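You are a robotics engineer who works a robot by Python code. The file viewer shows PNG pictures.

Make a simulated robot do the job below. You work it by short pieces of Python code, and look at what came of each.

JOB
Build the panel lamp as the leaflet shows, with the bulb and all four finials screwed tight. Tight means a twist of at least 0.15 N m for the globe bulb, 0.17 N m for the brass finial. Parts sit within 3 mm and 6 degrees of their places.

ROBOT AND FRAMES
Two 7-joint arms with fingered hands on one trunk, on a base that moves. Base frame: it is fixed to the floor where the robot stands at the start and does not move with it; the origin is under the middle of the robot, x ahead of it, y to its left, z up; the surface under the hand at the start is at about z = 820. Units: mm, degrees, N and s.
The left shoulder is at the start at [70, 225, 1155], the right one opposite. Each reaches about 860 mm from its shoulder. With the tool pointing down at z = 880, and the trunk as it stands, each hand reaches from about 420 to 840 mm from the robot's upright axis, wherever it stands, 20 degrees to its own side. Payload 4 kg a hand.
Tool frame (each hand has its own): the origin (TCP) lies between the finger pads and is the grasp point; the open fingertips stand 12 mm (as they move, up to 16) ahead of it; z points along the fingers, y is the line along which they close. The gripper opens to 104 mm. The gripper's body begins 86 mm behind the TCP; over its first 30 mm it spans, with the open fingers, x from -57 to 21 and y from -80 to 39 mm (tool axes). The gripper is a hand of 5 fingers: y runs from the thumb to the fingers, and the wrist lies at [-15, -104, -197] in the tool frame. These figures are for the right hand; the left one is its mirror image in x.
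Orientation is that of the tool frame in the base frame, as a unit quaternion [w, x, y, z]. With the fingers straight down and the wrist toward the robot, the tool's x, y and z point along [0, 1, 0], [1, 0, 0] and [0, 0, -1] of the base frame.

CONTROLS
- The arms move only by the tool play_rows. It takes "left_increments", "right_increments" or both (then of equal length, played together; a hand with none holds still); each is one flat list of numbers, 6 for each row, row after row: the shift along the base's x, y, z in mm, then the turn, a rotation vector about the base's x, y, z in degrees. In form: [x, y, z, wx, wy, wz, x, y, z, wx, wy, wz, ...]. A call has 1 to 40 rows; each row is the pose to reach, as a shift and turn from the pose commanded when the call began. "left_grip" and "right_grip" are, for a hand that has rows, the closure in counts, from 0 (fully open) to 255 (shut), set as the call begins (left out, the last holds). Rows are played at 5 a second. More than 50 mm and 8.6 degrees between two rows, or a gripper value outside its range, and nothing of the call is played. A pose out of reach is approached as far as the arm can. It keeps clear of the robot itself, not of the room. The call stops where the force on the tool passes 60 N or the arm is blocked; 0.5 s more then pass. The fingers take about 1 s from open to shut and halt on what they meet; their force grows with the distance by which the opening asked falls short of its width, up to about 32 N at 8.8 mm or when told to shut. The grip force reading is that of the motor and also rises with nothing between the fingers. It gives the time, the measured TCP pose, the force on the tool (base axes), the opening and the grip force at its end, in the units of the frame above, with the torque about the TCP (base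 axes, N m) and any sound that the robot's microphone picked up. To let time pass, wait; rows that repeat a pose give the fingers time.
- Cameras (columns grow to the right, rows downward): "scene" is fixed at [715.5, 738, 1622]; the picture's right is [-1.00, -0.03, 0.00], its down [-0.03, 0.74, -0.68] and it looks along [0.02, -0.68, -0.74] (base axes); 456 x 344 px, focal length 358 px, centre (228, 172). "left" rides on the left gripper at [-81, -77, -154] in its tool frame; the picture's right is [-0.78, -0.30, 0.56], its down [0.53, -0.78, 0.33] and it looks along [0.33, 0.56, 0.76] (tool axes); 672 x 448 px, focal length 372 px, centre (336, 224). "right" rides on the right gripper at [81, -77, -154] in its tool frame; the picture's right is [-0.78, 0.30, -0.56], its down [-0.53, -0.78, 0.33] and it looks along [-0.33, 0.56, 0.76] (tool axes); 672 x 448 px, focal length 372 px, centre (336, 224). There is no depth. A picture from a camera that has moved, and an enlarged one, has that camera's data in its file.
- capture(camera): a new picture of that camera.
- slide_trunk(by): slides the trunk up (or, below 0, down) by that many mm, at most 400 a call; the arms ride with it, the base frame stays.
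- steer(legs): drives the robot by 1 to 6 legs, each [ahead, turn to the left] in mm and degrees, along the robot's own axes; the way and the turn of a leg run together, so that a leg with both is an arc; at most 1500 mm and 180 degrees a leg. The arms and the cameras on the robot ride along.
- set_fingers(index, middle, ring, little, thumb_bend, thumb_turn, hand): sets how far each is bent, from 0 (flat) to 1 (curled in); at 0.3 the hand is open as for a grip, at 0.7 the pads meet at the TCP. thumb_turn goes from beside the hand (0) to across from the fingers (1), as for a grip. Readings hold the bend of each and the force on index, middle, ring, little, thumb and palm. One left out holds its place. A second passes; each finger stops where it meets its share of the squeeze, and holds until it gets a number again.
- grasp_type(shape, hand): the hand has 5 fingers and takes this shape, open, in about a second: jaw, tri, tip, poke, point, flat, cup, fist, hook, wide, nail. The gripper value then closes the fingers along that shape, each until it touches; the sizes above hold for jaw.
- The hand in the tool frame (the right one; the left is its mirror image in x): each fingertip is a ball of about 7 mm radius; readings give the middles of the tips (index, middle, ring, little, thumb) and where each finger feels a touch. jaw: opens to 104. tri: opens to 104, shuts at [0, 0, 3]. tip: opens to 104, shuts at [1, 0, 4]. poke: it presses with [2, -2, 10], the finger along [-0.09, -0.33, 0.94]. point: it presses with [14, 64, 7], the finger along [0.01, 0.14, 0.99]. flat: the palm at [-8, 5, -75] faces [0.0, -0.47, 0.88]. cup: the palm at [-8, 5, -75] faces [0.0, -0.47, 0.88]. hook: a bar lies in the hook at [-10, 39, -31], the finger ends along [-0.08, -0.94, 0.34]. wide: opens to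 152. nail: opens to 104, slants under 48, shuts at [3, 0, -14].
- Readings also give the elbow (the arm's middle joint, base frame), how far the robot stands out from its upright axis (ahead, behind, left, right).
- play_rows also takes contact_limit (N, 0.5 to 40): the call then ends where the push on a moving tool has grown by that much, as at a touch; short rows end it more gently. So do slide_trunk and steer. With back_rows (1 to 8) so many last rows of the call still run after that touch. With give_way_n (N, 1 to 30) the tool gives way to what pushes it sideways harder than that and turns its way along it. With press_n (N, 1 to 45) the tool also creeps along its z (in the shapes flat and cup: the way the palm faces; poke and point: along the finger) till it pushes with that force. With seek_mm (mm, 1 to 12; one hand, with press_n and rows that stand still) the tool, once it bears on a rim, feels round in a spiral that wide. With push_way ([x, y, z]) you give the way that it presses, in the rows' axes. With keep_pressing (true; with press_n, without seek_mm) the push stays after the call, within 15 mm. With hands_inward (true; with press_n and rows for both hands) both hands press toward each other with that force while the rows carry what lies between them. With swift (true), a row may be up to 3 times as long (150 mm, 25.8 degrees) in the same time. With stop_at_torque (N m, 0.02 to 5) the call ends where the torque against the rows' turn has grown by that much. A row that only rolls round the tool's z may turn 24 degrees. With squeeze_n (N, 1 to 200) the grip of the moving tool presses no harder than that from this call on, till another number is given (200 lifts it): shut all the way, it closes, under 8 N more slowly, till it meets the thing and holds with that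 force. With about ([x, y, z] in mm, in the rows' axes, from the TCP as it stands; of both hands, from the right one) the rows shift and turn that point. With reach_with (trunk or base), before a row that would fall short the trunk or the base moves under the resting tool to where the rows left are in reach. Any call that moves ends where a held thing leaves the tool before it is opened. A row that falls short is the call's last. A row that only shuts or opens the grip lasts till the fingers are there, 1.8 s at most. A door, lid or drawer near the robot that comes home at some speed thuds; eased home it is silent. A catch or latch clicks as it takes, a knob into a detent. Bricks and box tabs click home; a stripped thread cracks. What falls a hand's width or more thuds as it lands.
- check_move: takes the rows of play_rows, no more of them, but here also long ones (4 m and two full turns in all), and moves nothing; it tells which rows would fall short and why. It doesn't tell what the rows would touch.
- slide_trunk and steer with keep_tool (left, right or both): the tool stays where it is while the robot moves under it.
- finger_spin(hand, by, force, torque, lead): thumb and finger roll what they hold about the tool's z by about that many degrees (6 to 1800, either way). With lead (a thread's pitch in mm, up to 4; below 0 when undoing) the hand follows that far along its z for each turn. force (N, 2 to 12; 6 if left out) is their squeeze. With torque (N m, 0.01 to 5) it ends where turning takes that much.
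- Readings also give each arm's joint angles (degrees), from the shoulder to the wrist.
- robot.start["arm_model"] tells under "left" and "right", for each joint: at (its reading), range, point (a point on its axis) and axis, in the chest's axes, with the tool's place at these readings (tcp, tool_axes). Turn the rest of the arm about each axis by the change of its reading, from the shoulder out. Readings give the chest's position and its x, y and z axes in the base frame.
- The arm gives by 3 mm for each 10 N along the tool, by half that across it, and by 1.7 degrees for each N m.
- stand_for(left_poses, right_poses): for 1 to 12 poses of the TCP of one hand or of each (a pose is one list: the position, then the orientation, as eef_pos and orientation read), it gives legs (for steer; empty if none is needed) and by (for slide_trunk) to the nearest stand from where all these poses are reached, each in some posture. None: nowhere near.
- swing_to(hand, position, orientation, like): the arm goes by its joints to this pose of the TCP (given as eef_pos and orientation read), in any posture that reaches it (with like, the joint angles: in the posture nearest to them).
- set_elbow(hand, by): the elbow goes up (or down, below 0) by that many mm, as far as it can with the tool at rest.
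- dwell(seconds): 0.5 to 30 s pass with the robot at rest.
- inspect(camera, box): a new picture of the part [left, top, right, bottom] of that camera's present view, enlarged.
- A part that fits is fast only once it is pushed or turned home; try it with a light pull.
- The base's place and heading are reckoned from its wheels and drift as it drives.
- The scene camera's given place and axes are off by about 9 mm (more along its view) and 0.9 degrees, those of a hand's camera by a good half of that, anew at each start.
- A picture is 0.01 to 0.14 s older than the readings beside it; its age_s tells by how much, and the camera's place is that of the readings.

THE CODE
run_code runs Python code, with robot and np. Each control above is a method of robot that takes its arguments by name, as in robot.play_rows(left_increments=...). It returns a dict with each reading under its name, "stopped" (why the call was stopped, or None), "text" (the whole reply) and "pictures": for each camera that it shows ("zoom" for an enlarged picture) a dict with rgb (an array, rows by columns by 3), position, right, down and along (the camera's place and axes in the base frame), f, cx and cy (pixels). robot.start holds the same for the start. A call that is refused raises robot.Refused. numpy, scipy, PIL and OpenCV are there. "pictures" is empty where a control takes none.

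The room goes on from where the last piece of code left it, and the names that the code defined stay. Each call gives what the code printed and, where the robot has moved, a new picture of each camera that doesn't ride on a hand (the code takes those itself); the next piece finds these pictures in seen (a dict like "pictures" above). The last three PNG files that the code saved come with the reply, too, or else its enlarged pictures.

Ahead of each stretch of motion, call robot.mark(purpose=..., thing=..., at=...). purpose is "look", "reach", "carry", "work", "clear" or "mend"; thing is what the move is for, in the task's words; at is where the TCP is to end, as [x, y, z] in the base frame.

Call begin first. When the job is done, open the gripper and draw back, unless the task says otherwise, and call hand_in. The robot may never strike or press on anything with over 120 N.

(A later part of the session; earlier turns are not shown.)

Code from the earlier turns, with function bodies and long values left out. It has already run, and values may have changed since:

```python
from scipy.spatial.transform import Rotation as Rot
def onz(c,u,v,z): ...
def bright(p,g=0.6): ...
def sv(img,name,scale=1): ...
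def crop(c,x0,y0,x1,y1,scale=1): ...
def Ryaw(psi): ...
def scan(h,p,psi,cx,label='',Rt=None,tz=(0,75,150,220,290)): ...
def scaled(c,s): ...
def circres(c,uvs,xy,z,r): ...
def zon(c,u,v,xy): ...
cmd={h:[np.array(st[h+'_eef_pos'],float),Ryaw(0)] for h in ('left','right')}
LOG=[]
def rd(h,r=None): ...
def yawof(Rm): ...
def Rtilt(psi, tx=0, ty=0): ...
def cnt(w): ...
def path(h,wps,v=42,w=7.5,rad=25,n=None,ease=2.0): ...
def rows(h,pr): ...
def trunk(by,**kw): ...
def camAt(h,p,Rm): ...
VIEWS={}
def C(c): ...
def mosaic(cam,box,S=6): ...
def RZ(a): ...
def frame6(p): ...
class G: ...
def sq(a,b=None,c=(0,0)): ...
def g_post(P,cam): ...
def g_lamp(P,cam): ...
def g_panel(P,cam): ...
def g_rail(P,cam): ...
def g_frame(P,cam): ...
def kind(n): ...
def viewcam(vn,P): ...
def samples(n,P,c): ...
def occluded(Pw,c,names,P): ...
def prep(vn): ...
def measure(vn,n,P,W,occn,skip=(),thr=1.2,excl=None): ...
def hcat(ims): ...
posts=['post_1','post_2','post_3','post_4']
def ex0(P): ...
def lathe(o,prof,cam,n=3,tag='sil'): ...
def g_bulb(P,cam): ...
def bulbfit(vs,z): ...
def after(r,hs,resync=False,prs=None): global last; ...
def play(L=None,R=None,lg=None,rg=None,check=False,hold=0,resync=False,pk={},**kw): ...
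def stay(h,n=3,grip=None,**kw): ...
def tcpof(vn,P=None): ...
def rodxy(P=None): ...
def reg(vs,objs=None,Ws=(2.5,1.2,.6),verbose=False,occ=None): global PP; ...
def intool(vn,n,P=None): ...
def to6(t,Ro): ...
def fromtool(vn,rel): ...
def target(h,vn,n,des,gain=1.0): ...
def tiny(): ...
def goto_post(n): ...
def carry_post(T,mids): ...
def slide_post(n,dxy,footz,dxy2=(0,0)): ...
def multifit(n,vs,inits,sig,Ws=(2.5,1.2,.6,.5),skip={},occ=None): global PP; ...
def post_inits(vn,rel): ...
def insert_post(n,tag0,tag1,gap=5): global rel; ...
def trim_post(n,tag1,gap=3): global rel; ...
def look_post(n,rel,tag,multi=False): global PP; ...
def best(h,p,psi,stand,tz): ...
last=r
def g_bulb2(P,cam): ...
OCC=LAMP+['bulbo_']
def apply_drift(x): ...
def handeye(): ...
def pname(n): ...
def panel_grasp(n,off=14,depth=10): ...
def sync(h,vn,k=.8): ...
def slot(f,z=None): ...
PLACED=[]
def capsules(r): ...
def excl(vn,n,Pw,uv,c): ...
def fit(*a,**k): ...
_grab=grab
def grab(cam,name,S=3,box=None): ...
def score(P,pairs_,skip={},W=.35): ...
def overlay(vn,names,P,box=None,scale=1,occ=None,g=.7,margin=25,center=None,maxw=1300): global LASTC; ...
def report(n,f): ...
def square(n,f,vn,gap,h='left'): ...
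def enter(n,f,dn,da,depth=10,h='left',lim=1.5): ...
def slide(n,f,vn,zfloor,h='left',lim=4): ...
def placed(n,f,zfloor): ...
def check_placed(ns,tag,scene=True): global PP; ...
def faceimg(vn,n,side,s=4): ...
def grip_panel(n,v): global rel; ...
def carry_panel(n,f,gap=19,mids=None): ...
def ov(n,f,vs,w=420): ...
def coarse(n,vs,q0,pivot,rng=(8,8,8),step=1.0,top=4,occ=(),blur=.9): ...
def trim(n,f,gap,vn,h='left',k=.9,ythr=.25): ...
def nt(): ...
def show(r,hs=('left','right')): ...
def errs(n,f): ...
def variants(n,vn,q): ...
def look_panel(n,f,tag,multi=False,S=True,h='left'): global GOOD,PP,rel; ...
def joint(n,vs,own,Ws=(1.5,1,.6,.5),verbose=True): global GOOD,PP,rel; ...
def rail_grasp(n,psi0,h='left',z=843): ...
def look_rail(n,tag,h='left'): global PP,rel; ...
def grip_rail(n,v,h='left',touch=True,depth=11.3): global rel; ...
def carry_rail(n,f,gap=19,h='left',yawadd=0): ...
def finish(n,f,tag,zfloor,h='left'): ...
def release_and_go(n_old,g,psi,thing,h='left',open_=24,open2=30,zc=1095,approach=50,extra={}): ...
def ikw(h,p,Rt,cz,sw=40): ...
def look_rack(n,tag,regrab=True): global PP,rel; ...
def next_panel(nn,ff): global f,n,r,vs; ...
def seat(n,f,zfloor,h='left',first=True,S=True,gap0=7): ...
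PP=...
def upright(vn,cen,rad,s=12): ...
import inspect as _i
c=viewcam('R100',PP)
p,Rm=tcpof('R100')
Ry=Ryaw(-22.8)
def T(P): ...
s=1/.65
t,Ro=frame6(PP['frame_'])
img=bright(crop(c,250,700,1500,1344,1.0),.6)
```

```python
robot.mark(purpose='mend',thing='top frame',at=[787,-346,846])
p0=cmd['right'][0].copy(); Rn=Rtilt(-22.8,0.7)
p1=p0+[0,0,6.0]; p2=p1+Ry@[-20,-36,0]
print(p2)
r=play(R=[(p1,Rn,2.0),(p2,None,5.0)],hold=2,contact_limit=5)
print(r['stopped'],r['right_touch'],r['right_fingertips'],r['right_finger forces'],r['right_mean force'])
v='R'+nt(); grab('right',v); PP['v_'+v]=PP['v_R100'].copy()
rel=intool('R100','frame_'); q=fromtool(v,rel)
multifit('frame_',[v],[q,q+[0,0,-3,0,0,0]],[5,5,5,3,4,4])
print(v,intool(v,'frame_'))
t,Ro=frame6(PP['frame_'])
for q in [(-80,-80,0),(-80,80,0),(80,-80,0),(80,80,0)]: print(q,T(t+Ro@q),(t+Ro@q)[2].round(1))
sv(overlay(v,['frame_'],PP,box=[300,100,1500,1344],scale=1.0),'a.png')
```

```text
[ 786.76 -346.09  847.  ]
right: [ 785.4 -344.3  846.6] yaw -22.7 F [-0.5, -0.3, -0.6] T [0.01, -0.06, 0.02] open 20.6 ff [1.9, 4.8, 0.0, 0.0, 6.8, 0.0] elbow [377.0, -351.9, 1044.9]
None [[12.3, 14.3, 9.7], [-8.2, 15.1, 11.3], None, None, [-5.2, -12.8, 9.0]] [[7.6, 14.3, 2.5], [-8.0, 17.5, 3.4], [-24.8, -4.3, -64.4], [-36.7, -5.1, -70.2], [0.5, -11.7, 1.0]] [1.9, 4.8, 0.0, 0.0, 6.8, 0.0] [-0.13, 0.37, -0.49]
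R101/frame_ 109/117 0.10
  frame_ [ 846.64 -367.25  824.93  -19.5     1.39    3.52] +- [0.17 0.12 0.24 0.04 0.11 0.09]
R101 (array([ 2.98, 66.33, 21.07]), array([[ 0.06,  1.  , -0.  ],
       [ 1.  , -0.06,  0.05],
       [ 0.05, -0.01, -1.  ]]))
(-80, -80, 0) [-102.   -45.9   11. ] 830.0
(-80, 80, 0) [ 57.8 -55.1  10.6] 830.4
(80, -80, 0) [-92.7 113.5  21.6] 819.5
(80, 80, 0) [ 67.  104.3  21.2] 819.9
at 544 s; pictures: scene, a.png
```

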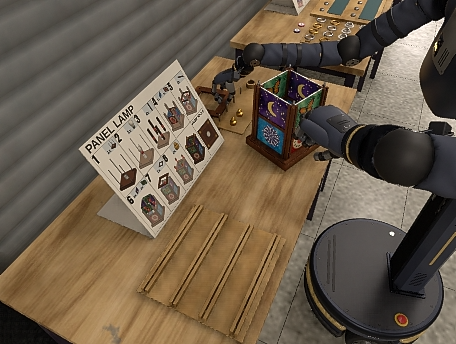

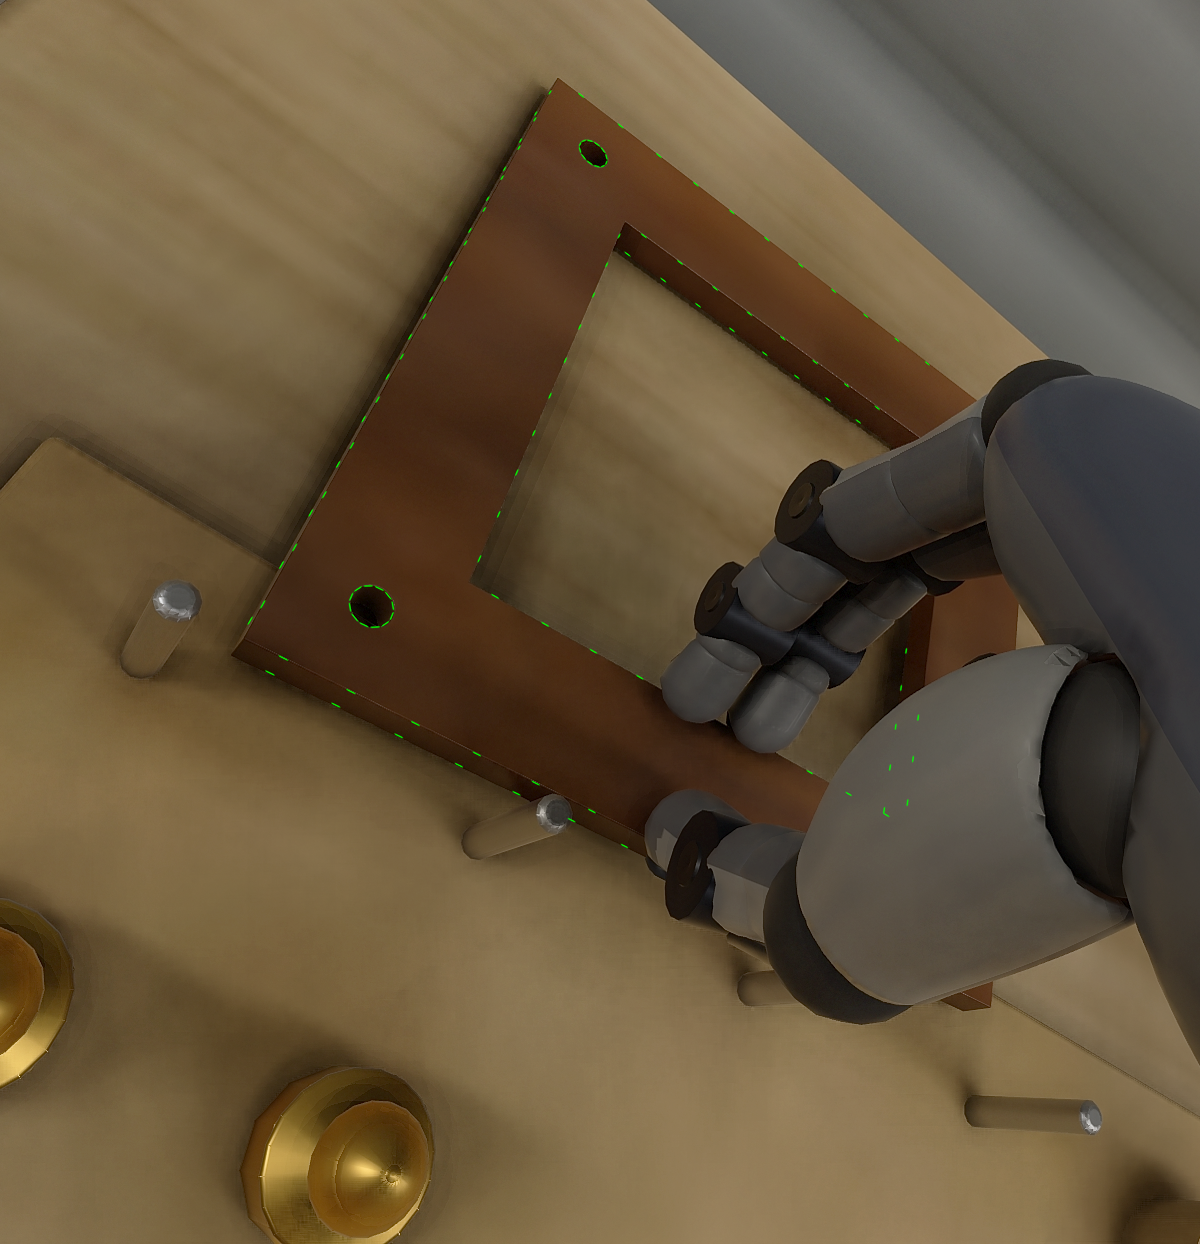

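```python
t,Ro=frame6(PP['frame_']); pv,_=tcpof('R101'); off=cmd['right'][0]-pv; print('cmd-vis',off.round(1), 'meas-vis',(rd('right')[0]-pv).round(1))
bar=t+Ro@[-66,0,4]; psi=PP['frame_'][3]; print(bar)
Rn=Rtilt(psi,8.0); fw=np.array([np.cos(np.radians(psi)),np.sin(np.radians(psi)),0])
tg=bar+0.8*fw; tg[2]=836.6
print(tg, cmd['right'][0])
r=play(R=[(cmd['right'][0]+[0,0,-2.2],None,1.5)],pk=dict(ease=.5))
r=stay('right',2,grip=cnt(34),squeeze_n=14)
print(r['right_fingertips'],r.get('right_touch'))
```

```text
cmd-vis [ 2.1 -1.8  0.2] meas-vis [ 0.8 -0.  -0.2]
[ 784.8  -345.37  833.28]
[ 785.55 -345.64  836.6 ] [ 786.76 -346.09  847.  ]
right: [ 785.8 -346.2  845.2] yaw -22.7 F [-0.4, -0.8, 2.1] T [-0.02, -0.02, -0.05] open 20.6 ff [1.9, 5.5, 0.0, 0.0, 7.9, 0.0] elbow [375.3, -350.4, 1047.0]
right: [ 785.6 -346.4  843.8] yaw -22.7 F [-0.6, 0.0, 0.1] T [0.02, -0.02, 0.0] open 33.9 ff [0.1, 0.1, 0.1, 0.1, 0.1, 0.0] elbow [377.6, -349.3, 1048.6]
[[9.6, 23.8, 4.3], [-9.9, 23.9, 3.7], [-24.9, -6.3, -55.3], [-35.8, -8.6, -61.8], [-0.2, -24.9, 2.9]] None
at 546 s; pictures: scene
```

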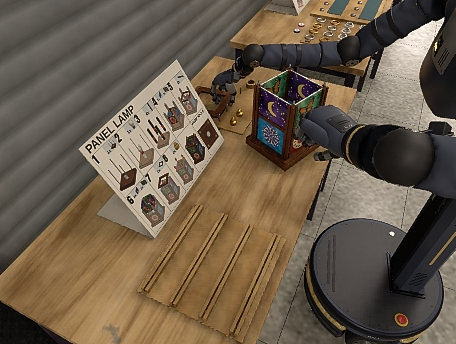

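```python
v='R'+nt(); grab('right',v); PP['v_'+v]=PP['v_R100'].copy()
q=PP['frame_'].copy()
multifit('frame_',[v],[q+[0,0,-1,0,0,0]],[3,3,3,3,2,2])
t,Ro=frame6(PP['frame_'])
for q in [(-80,-80,0),(-80,80,0),(80,-80,0),(80,80,0)]: print(q,T(t+Ro@q),(t+Ro@q)[2].round(1))
pv,_=tcpof(v); print('cmd-vis',(cmd['right'][0]-pv).round(1), 'meas-vis',(rd('right')[0]-pv).round(1))
bar=t+Ro@[-66,0,4]; psi=PP['frame_'][3]; print(bar)
Rn=Rtilt(psi,8.0); fw=np.array([np.cos(np.radians(psi)),np.sin(np.radians(psi)),0])
tg=bar+0.8*fw+[0.8,0,0]; tg[2]=836.4; print(tg)
play(R=[(tg,Rn,2.5)],check=True,pk=dict(w=3,ease=1))
tiny()
```

```text
R102/frame_ 111/121 0.10
  frame_ [ 847.46 -367.25  824.02  -19.67    1.44    2.75] +- [0.16 0.11 0.21 0.04 0.11 0.08]
(-80, -80, 0) [-101.4  -45.5   13.3] 827.7
(-80, 80, 0) [ 58.3 -54.2  12.1] 828.9
(80, -80, 0) [-92.7 114.1  21.9] 819.1
(80, 80, 0) [ 67.1 105.3  20.7] 820.3
cmd-vis [ 1.2 -2.1  1.1] meas-vis [-0.  -2.4  0.1]
[ 785.59 -345.18  831.55]
[ 787.14 -345.45  836.4 ]
5 rows: ['every row is in reach']
at 546 s; pictures: scene, a.png
```

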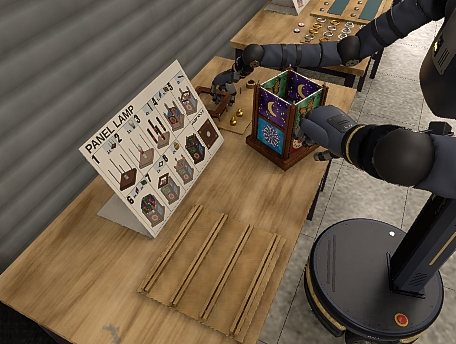

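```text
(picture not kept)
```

```python
robot.mark(purpose='reach',thing='top frame',at=list(np.round(tg,1)))
r=play(R=[(tg,Rn,2.5)],pk=dict(w=3,ease=1),contact_limit=4)
print(r['stopped'],r.get('right_touch'))
r=stay('right',3,press_n=2.5)
print(r['right_fingertips'],r.get('right_touch'),r['right_mean force'])
tiny()
```

```text
right: [ 786.7 -345.1  836.3] yaw -19.8 F [0.0, -0.4, 0.6] T [0.03, -0.02, 0.01] open 33.9 ff [0.1, 0.0, 0.1, 0.0, 0.0, 0.0] elbow [399.2, -343.3, 1068.0]
None None
right: [ 785.9 -345.   835.5] yaw -19.8 F [-0.3, -0.3, 4.0] T [0.0, 0.09, -0.01] open 34.1 ff [0.7, 0.0, 0.1, 0.1, 2.8, 0.0] elbow [399.1, -343.6, 1068.5]
[[9.6, 23.8, 4.3], [-9.9, 23.9, 3.7], [-24.9, -6.3, -55.3], [-35.8, -8.6, -61.8], [-0.2, -24.9, 2.9]] [[9.9, 24.6, 12.3], None, None, None, [4.5, -28.8, 12.1]] [0.02, 0.15, 1.81]
at 548 s; pictures: scene, a.png
```

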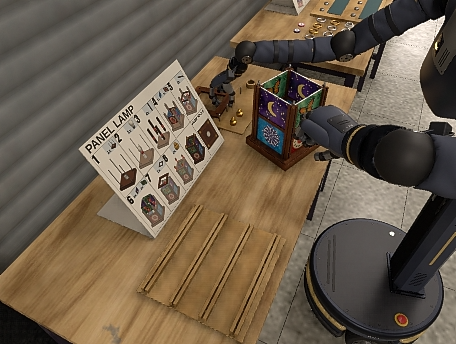

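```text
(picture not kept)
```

```python
r=stay('right',3,grip=255,squeeze_n=14)
print(r['right_fingertips'],r.get('right_touch'),r['right_mean force'])
tiny()
```

```text
right: [ 786.8 -344.   836.9] yaw -19.8 F [-0.9, -0.1, 4.1] T [0.05, 0.1, -0.02] open 18.3 ff [8.6, 5.5, 0.0, 0.1, 18.0, 0.0] elbow [399.1, -343.6, 1068.5]
[[9.0, 15.6, 4.0], [-8.9, 15.8, 4.0], [-24.3, -6.9, -61.0], [-35.8, -8.4, -67.9], [-1.1, -22.8, 3.5]] [[8.5, 9.8, 5.6], [-8.8, 9.4, 4.7], None, None, [-0.4, -19.4, 5.5]] [-0.94, 0.09, 3.91]
at 550 s; pictures: scene, a.png
```

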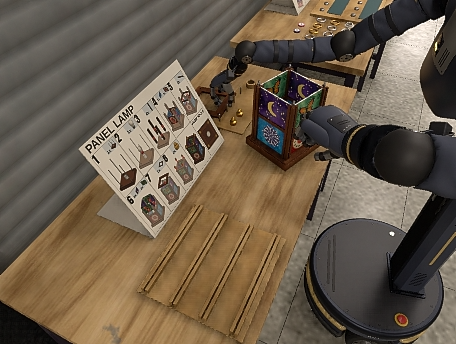

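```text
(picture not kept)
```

```python
robot.mark(purpose='carry',thing='top frame',at=[534.5,-192.8,1056])
p0=cmd['right'][0].copy(); print(p0)
r=play(R=[(p0+[0,0,16]+1.5*fw,None,2.5)],hold=3)
print(r['stopped'],r['right_touch'],r['right_fingertips'],r['right_mean force'],r['right_wrist_torque'])
v='R'+nt(); grab('right',v); PP['v_'+v]=PP['v_R100'].copy()
q=PP['frame_'].copy()
multifit('frame_',[v],[q+[0,0,dz,0,a*.4,a] for dz,a in [(14,0),(10,3),(6,5),(16,-3)]],[5,5,5,3,4,4])
print(v,intool(v,'frame_'))
t,Ro=frame6(PP['frame_'])
for q in [(-80,-80,0),(-80,80,0),(80,-80,0),(80,80,0)]: print(q,T(t+Ro@q),(t+Ro@q)[2].round(1))
sv(overlay(v,['frame_'],PP,box=[300,100,1500,1344],scale=1.0),'a.png')
```

```text
[ 785.9 -345.   835.5]
right: [ 787.3 -345.3  850.1] yaw -19.8 F [-0.6, -0.6, -0.8] T [0.05, 0.06, -0.02] open 18.5 ff [8.3, 6.6, 0.0, 0.0, 15.0, 0.0] elbow [399.9, -351.2, 1069.0]
None [[8.6, 10.8, 4.7], [-9.2, 11.0, 3.6], None, None, [-1.1, -17.3, 3.1]] [[9.0, 15.6, 4.0], [-9.2, 16.2, 2.9], [-25.0, -3.9, -66.1], [-37.0, -5.0, -70.2], [-1.2, -21.8, 3.2]] [-0.01, -0.13, -0.86] [0.05, 0.06, -0.02]
R103/frame_ 82/112 0.11
  frame_ [ 847.01 -365.94  832.87  -18.94    2.43    6.79] +- [0.29 0.17 0.59 0.06 0.16 0.24]
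R103 (array([-0.59, 65.64,  7.  ]), array([[ 0.01,  1.  , -0.  ],
       [ 1.  , -0.02, -0.02],
       [-0.02, -0.  , -1.  ]]))
(-80, -80, 0) [-101.3  -44.8   -1.8] 842.8
(-80, 80, 0) [ 58.3 -55.6  -2. ] 843.0
(80, -80, 0) [-90.6 113.6  18.3] 822.7
(80, 80, 0) [ 69.  102.8  18.1] 823.0
at 552 s; pictures: scene, a.png
```

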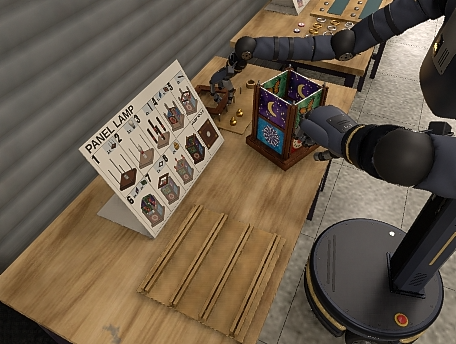

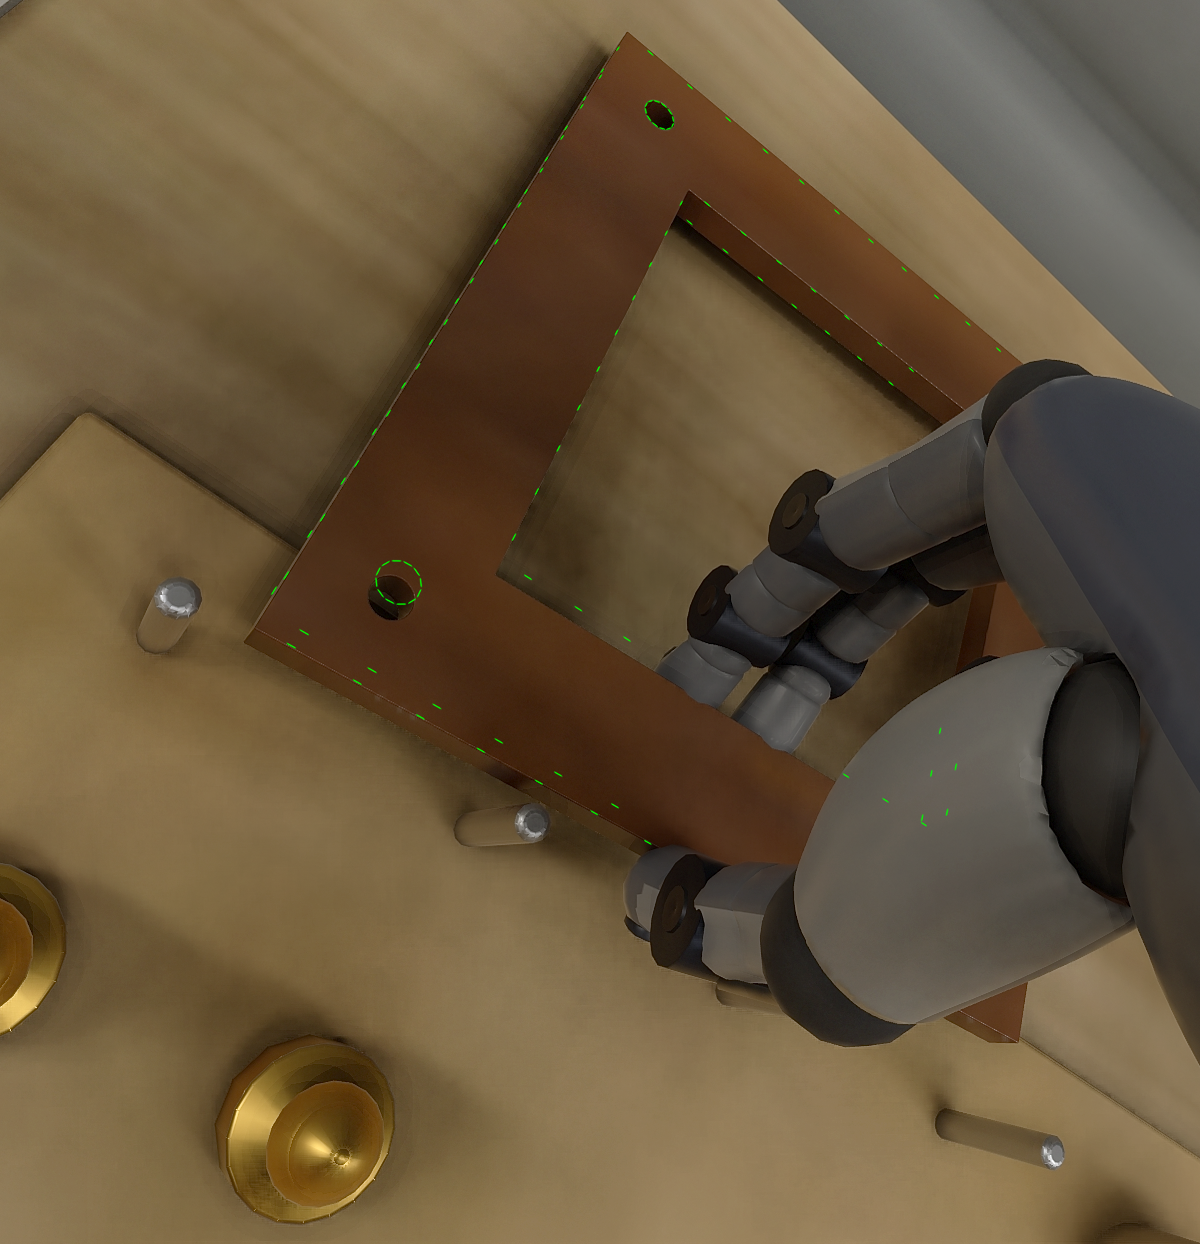

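```python
def heldfit(v,n,rels,sig=[5,5,5,3,4,4],**k):
    multifit(n,[v],[fromtool(v,rl) for rl in rels],sig,**k); rl=intool(v,n); 
    print(v,'rel',rl[0].round(2),'rot',np.degrees(Rot.from_matrix(rl[1]@np.array([[0,1,0],[1,0,0],[0,0,-1.]]).T).as_rotvec()).round(2)); return rl
B=np.array([[0,1,0],[1,0,0],[0,0,-1.]])
def mkrel(y,z,a,x=-.5,yaw=0):
    Rr=Rot.from_rotvec(np.radians([a,0,yaw])).as_matrix()
    return (np.array([x,y,z])+Rr@[0,66,0],Rr@B)
relF=heldfit(v,'frame_',[mkrel(y,z,a) for y in (-3,-1.5) for z in (7,9) for a in (-2,0,2)])
t,Ro=frame6(PP['frame_'])
for q in [(-80,-80,0),(-80,80,0),(80,-80,0),(80,80,0)]: print(q,T(t+Ro@q),(t+Ro@q)[2].round(1))
sv(overlay(v,['frame_'],PP,box=[300,100,1500,1344],scale=1.0),'a.png')
```

```text
R103/frame_ 104/112 0.08
  frame_ [ 844.52 -364.98  835.04  -18.77    1.88    6.05] +- [0.24 0.14 0.49 0.04 0.12 0.19]
R103 rel [-0.54 62.68  5.23] rot [-1.86 -0.04 -1.01]
(-80, -80, 0) [-101.6  -47.3   -3.1] 844.1
(-80, 80, 0) [ 58.  -58.6  -2.6] 843.6
(80, -80, 0) [-90.4 111.3  14.6] 826.5
(80, 80, 0) [ 69.2 100.   15. ] 826.0
at 552 s; pictures: a.png
```

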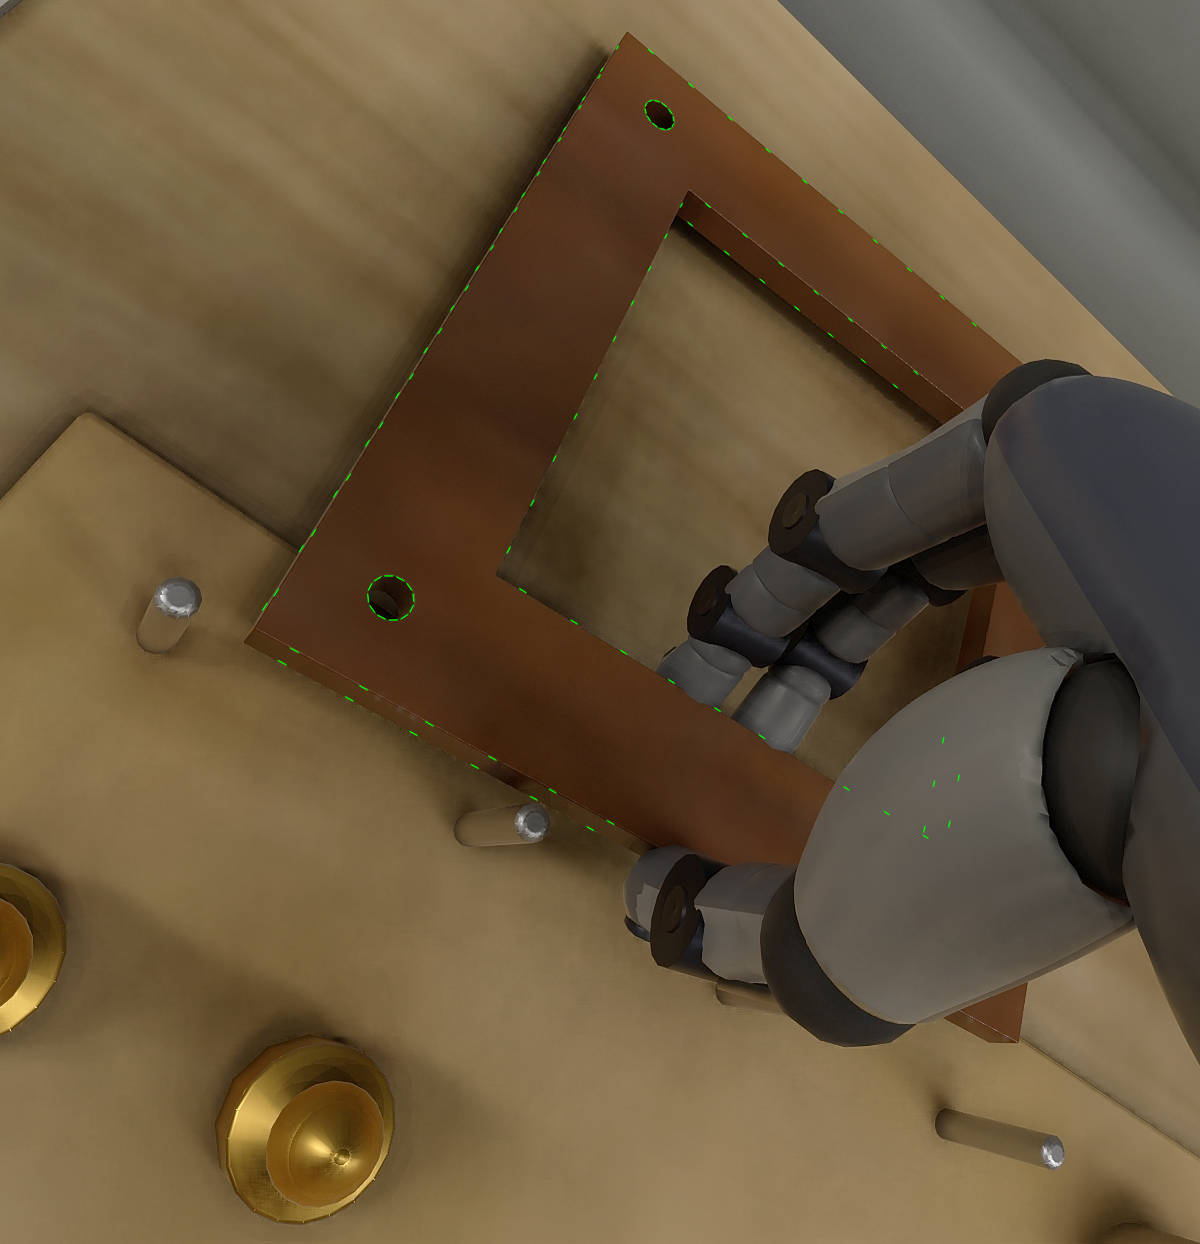

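```python
p0=cmd['right'][0].copy()
r=play(R=[(p0+[0,0,30]+6*fw,Rtilt(psi,2.0),5)],hold=2,pk=dict(w=1.5,ease=2))
print(r['stopped'],r['right_touch'],r['right_fingertips'],r['right_mean force'],r['right_wrist_torque'])
v='R'+nt(); grab('right',v); PP['v_'+v]=PP['v_R100'].copy()
relF=heldfit(v,'frame_',[relF]+[mkrel(-3.3,7.4,a,yaw=-1) for a in (0,2,4)])
print(PP['frame_'])
sv(overlay(v,['frame_'],PP,box=[0,0,2016,1344],scale=.65),'a.png')
```

```text
right: [ 794.  -347.2  881. ] yaw -19.6 F [-0.1, -0.4, -1.0] T [0.02, 0.01, -0.04] open 18.5 ff [8.4, 6.5, 0.1, 0.0, 15.0, 0.0] elbow [386.8, -357.8, 1059.3]
None [[8.9, 11.4, 5.1], [-9.7, 11.3, 4.5], None, None, [-1.6, -17.2, 3.1]] [[9.0, 15.6, 4.0], [-9.2, 16.2, 2.9], [-24.3, -3.3, -65.6], [-37.0, -5.0, -70.2], [-1.2, -21.8, 3.2]] [0.27, -0.07, -0.56] [0.02, 0.01, -0.04]
R104/frame_ 104/112 0.09
  frame_ [ 851.69 -366.86  870.92  -18.91    0.01    0.58] +- [0.28 0.15 0.45 0.05 0.11 0.18]
R104 rel [-0.65 62.83  5.47] rot [-1.91 -0.08 -0.95]
[ 851.69 -366.86  870.92  -18.91    0.01    0.58]
at 555 s; pictures: scene, a.png
```

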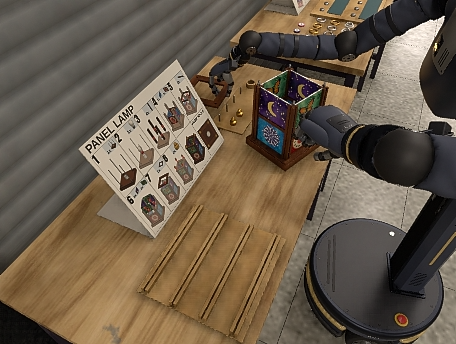

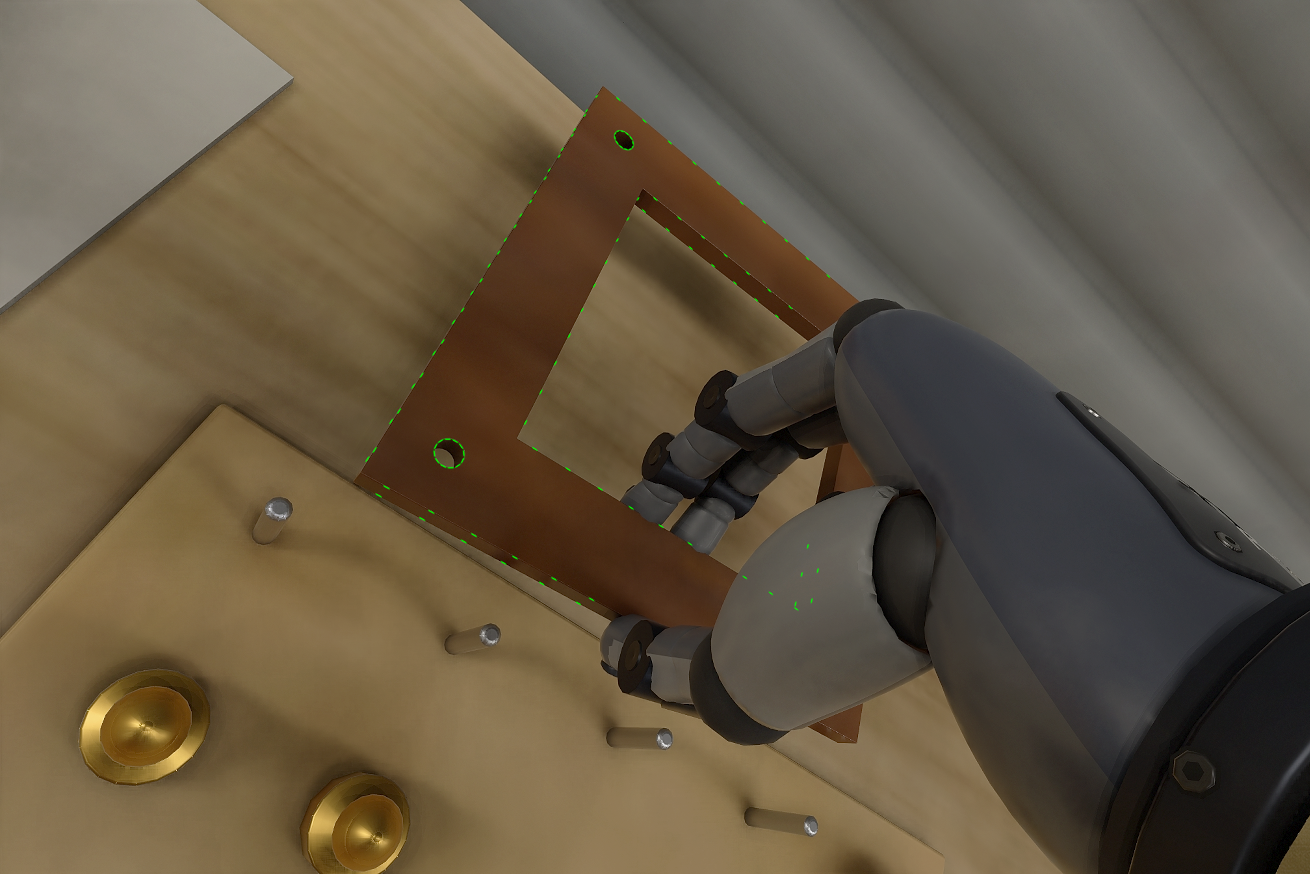

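```python
LZ=PP['lamp_']; desF=np.array([LZ[0],LZ[1],1044.1,LZ[3],0,0])
def tcp_for(des,rel):
    td,Rd=frame6(des); Rm=Rd@rel[1].T; return td-Rm@rel[0],Rm
pf,Rf=tcp_for(desF,relF); print(pf,yawof(Rf))
for cz in (1290,1340,1400):
    print(cz,[ikw('right',pf+[0,0,dz],Rf,cz) for dz in (0,45)])
def viaF(x,y,z,psi): return tcp_for([x,y,z,psi,0,0],relF)
w1=viaF(820,-365,960,-10); w2=viaF(725,-320,1088,15); w3=viaF(650,-230,1092,35); w4=tcp_for(desF+[0,0,34,0,0,0],relF)
WP=[(w1[0],w1[1],22),(w2[0],w2[1],28),(w3[0],w3[1],26),(w4[0],w4[1],18)]
print([w[0].round() for w in WP])
play(R=WP,check=True,pk=dict(w=5,ease=3))
print(last['right_joint angles'], robot.start['arm_model']['right'] if False else '')
tiny()
```

```text
[ 535.79 -189.22 1051.66] 43.50624660454116
1290 [(array([ 30.,  32., -27., 132.,  55., -97.,   5.]), 12, array([ 310., -439., 1053.])), (array([  38.,   31.,  -27.,  132.,   61., -102.,   10.]), 12, array([ 343., -442., 1077.]))]
1340 [(array([ 22.,  32., -28., 130.,  49., -90.,  -0.]), 14, array([ 275., -435., 1084.])), (array([ 29.,  32., -28., 132.,  54., -96.,   4.]), 12, array([ 306., -439., 1101.]))]
1400 [(array([ 15.,  32., -30., 125.,  44., -81.,  -6.]), 19, array([ 240., -428., 1130.])), (array([ 20.,  32., -29., 129.,  48., -88.,  -2.]), 15, array([ 265., -433., 1140.]))]
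[array([ 759., -352.,  968.]), array([ 664., -335., 1096.]), array([ 598., -265., 1100.]), array([ 536., -189., 1086.])]
23 rows: ['every row is in reach']
[40.8, 14.1, -26.8, 63.9, 11.2, -66.6, 29.1]
at 555 s; pictures: scene, a.png
```

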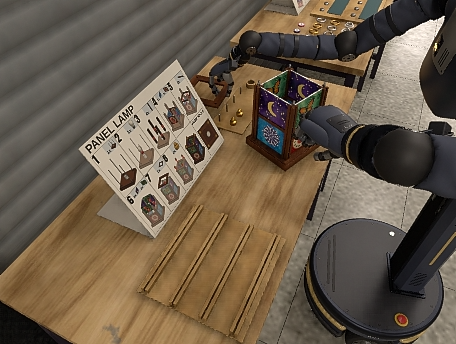

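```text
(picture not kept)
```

```python
r=play(R=WP,pk=dict(w=5,ease=3),hold=3)
print(r['stopped'],r['right_touch'],r['right_mean force'],r['right_joint angles'],r['chest position'])
k=nt(); v='R'+k; vl='L'+k; vs='S'+k
grab('right',v); grab('left',vl,S=4,box=[336,0,672,300])
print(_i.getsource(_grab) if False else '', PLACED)
PP['frame_']=fromtool(v,relF)
sv(overlay(v,['frame_','lamp_'],PP,box=[0,0,2016,1344],scale=.65),'a.png')
sv(overlay(vl,['frame_','lamp_'],PP),'b.png')
```

```text
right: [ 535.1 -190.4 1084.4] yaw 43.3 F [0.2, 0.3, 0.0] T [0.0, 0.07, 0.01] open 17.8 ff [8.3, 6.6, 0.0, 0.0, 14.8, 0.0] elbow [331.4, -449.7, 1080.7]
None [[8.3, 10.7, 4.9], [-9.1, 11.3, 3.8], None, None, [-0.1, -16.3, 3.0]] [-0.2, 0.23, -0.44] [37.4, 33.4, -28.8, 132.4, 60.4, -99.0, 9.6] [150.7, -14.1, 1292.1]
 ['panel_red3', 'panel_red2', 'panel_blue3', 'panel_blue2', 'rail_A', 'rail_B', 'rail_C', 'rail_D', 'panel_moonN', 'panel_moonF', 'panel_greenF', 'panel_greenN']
at 560 s; pictures: scene, a.png, b.png
```

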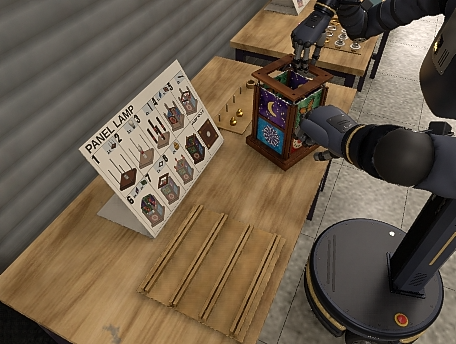

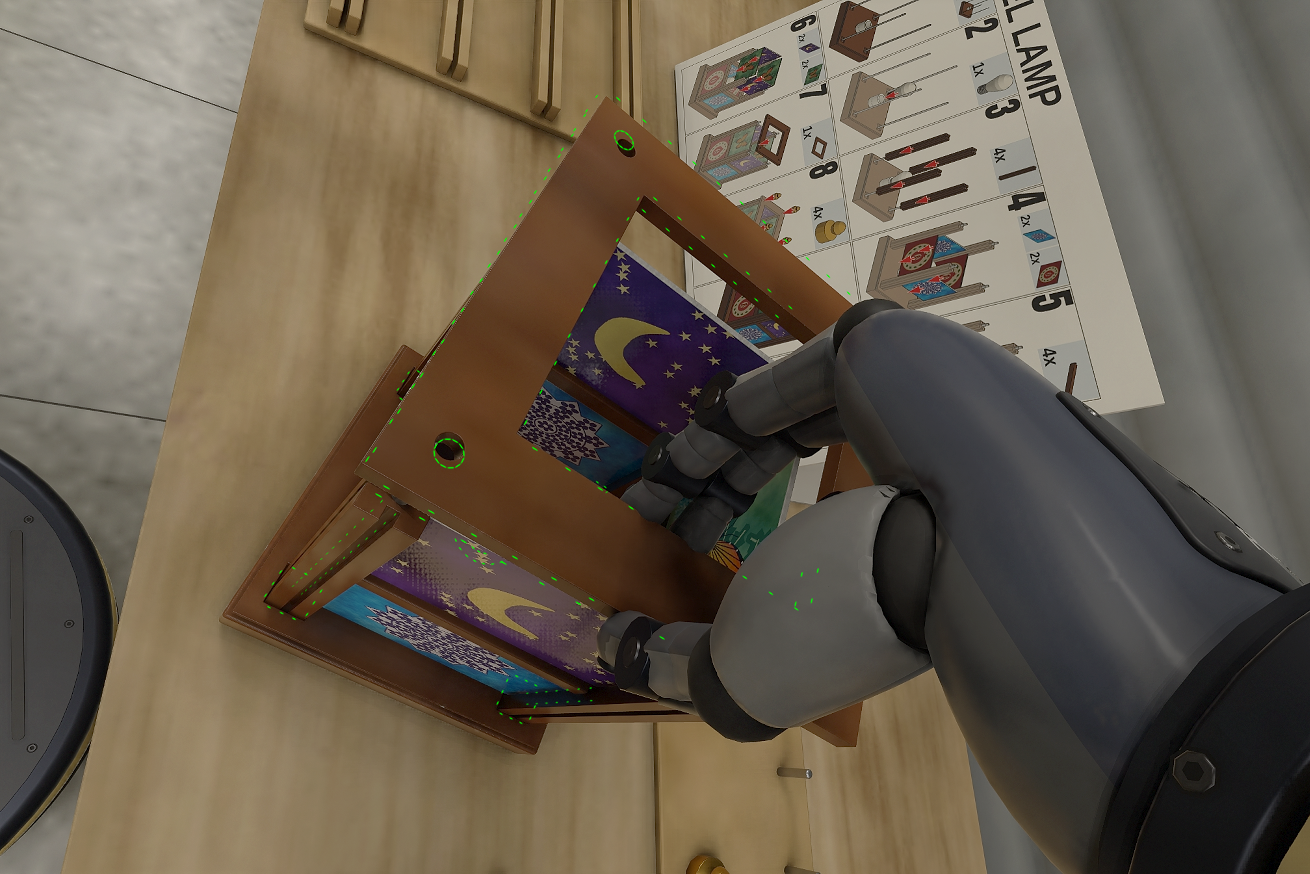

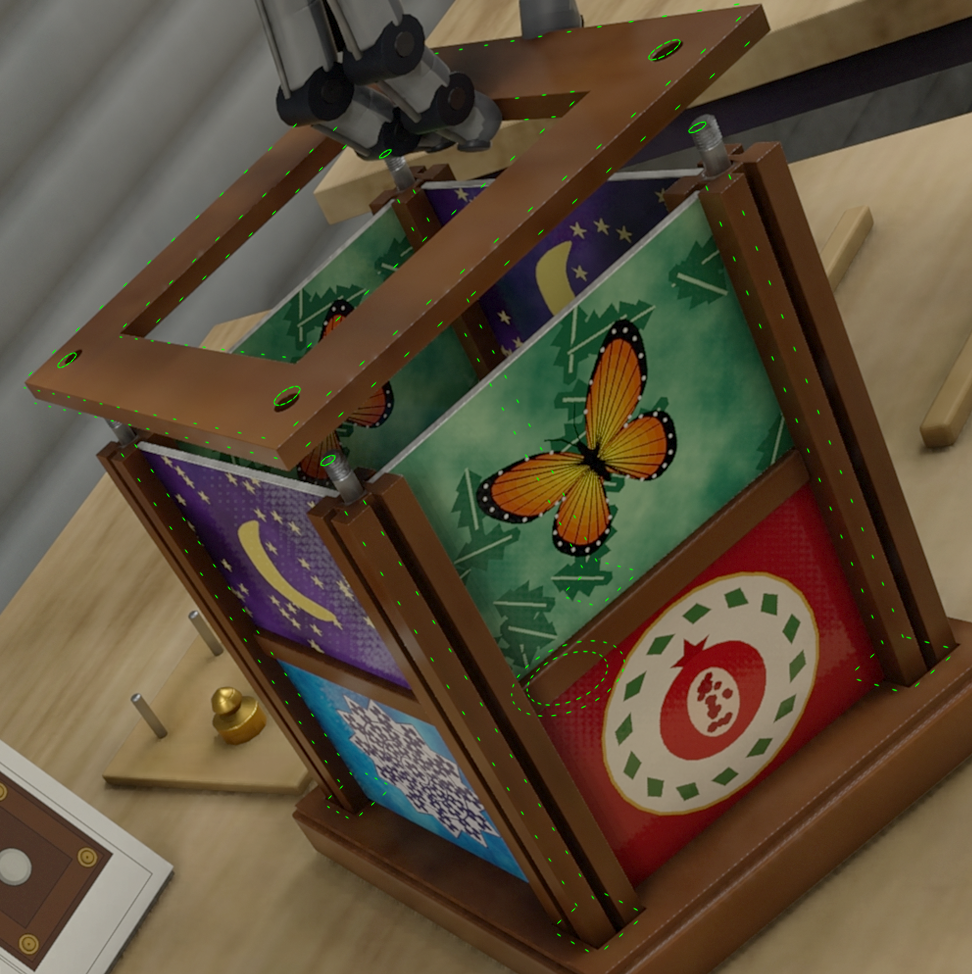

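```python
print(posts, [k for k in PP if not k.startswith('v_')])
grab('scene',vs,S=6,box=[228,30,372,180])
ALL=['lamp_']+list(posts)+PLACED
OC=OCC+PLACED+['frame_']
multifit('frame_',[v],[PP['frame_']],[4,4,4,3,3,3],occ=OC); relF=intool(v,'frame_'); print(relF[0])
PP['v_'+v]=np.zeros(6)
reg([v,vl],ALL,occ=OC,verbose=False,Ws=(4,2.5,1.2,.6))
print(PP['v_'+v],PP['v_'+vl])
PP['frame_']=fromtool(v,relF); print('from right',PP['frame_'])
for vv in (vl,vs):
    Pq=fit(dict(PP),[(vv,'frame_')],{'frame_':[2,2,2,1,1,1]},Ws=(2,1,.6),occ=OC,verbose=True)
sv(overlay(v,['frame_']+ALL,PP,box=[200,100,1500,1250],scale=1,occ=OC),'a.png')
sv(overlay(vl,['frame_']+ALL,PP,occ=OC),'b.png')
sv(overlay(vs,['frame_']+ALL,PP,occ=OC),'c.png')
```

```text
['post_1', 'post_2', 'post_3', 'post_4'] ['cam_scene', 'cam_right', 'cam_left', 'post', 'lampd', 'rodtip', 'panel', 'rail', 'frame', 'lamp_', 'post_1', 'post_2', 'post_3', 'post_4', 'panel_moonF', 'panel_red2', 'panel_red3', 'panel_moonN', 'panel_greenF', 'panel_blue2', 'panel_blue3', 'panel_greenN', 'bulbd', 'bulb_', 'frame_', 'rail_A', 'rail_B', 'rail_C', 'rail_D', 'bulbo_']
R105/frame_ 102/110 0.08
  frame_ [ 583.25 -146.91 1075.65   43.05   -1.66    0.54] +- [0.26 0.19 0.45 0.04 0.16 0.14]
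[-1.5  63.07  6.89]
[ 0.07  1.17 -0.44  0.11 -0.12  0.01] [ 0.41  0.85 -0.05 -0.13 -0.09 -0.03]
from right [ 582.51 -147.49 1075.52   43.14   -1.55    0.62]
L105/frame_ 154/158 0.14
  frame_ [ 582.84 -146.88 1074.77   43.21   -1.32    0.38] +- [0.13 0.36 0.15 0.06 0.05 0.03]
S105/frame_ 158/164 0.08
  frame_ [ 583.05 -146.66 1074.91   43.12   -1.44    0.39] +- [0.12 0.67 0.41 0.06 0.06 0.05]
at 560 s; pictures: a.png, b.png, c.png
```

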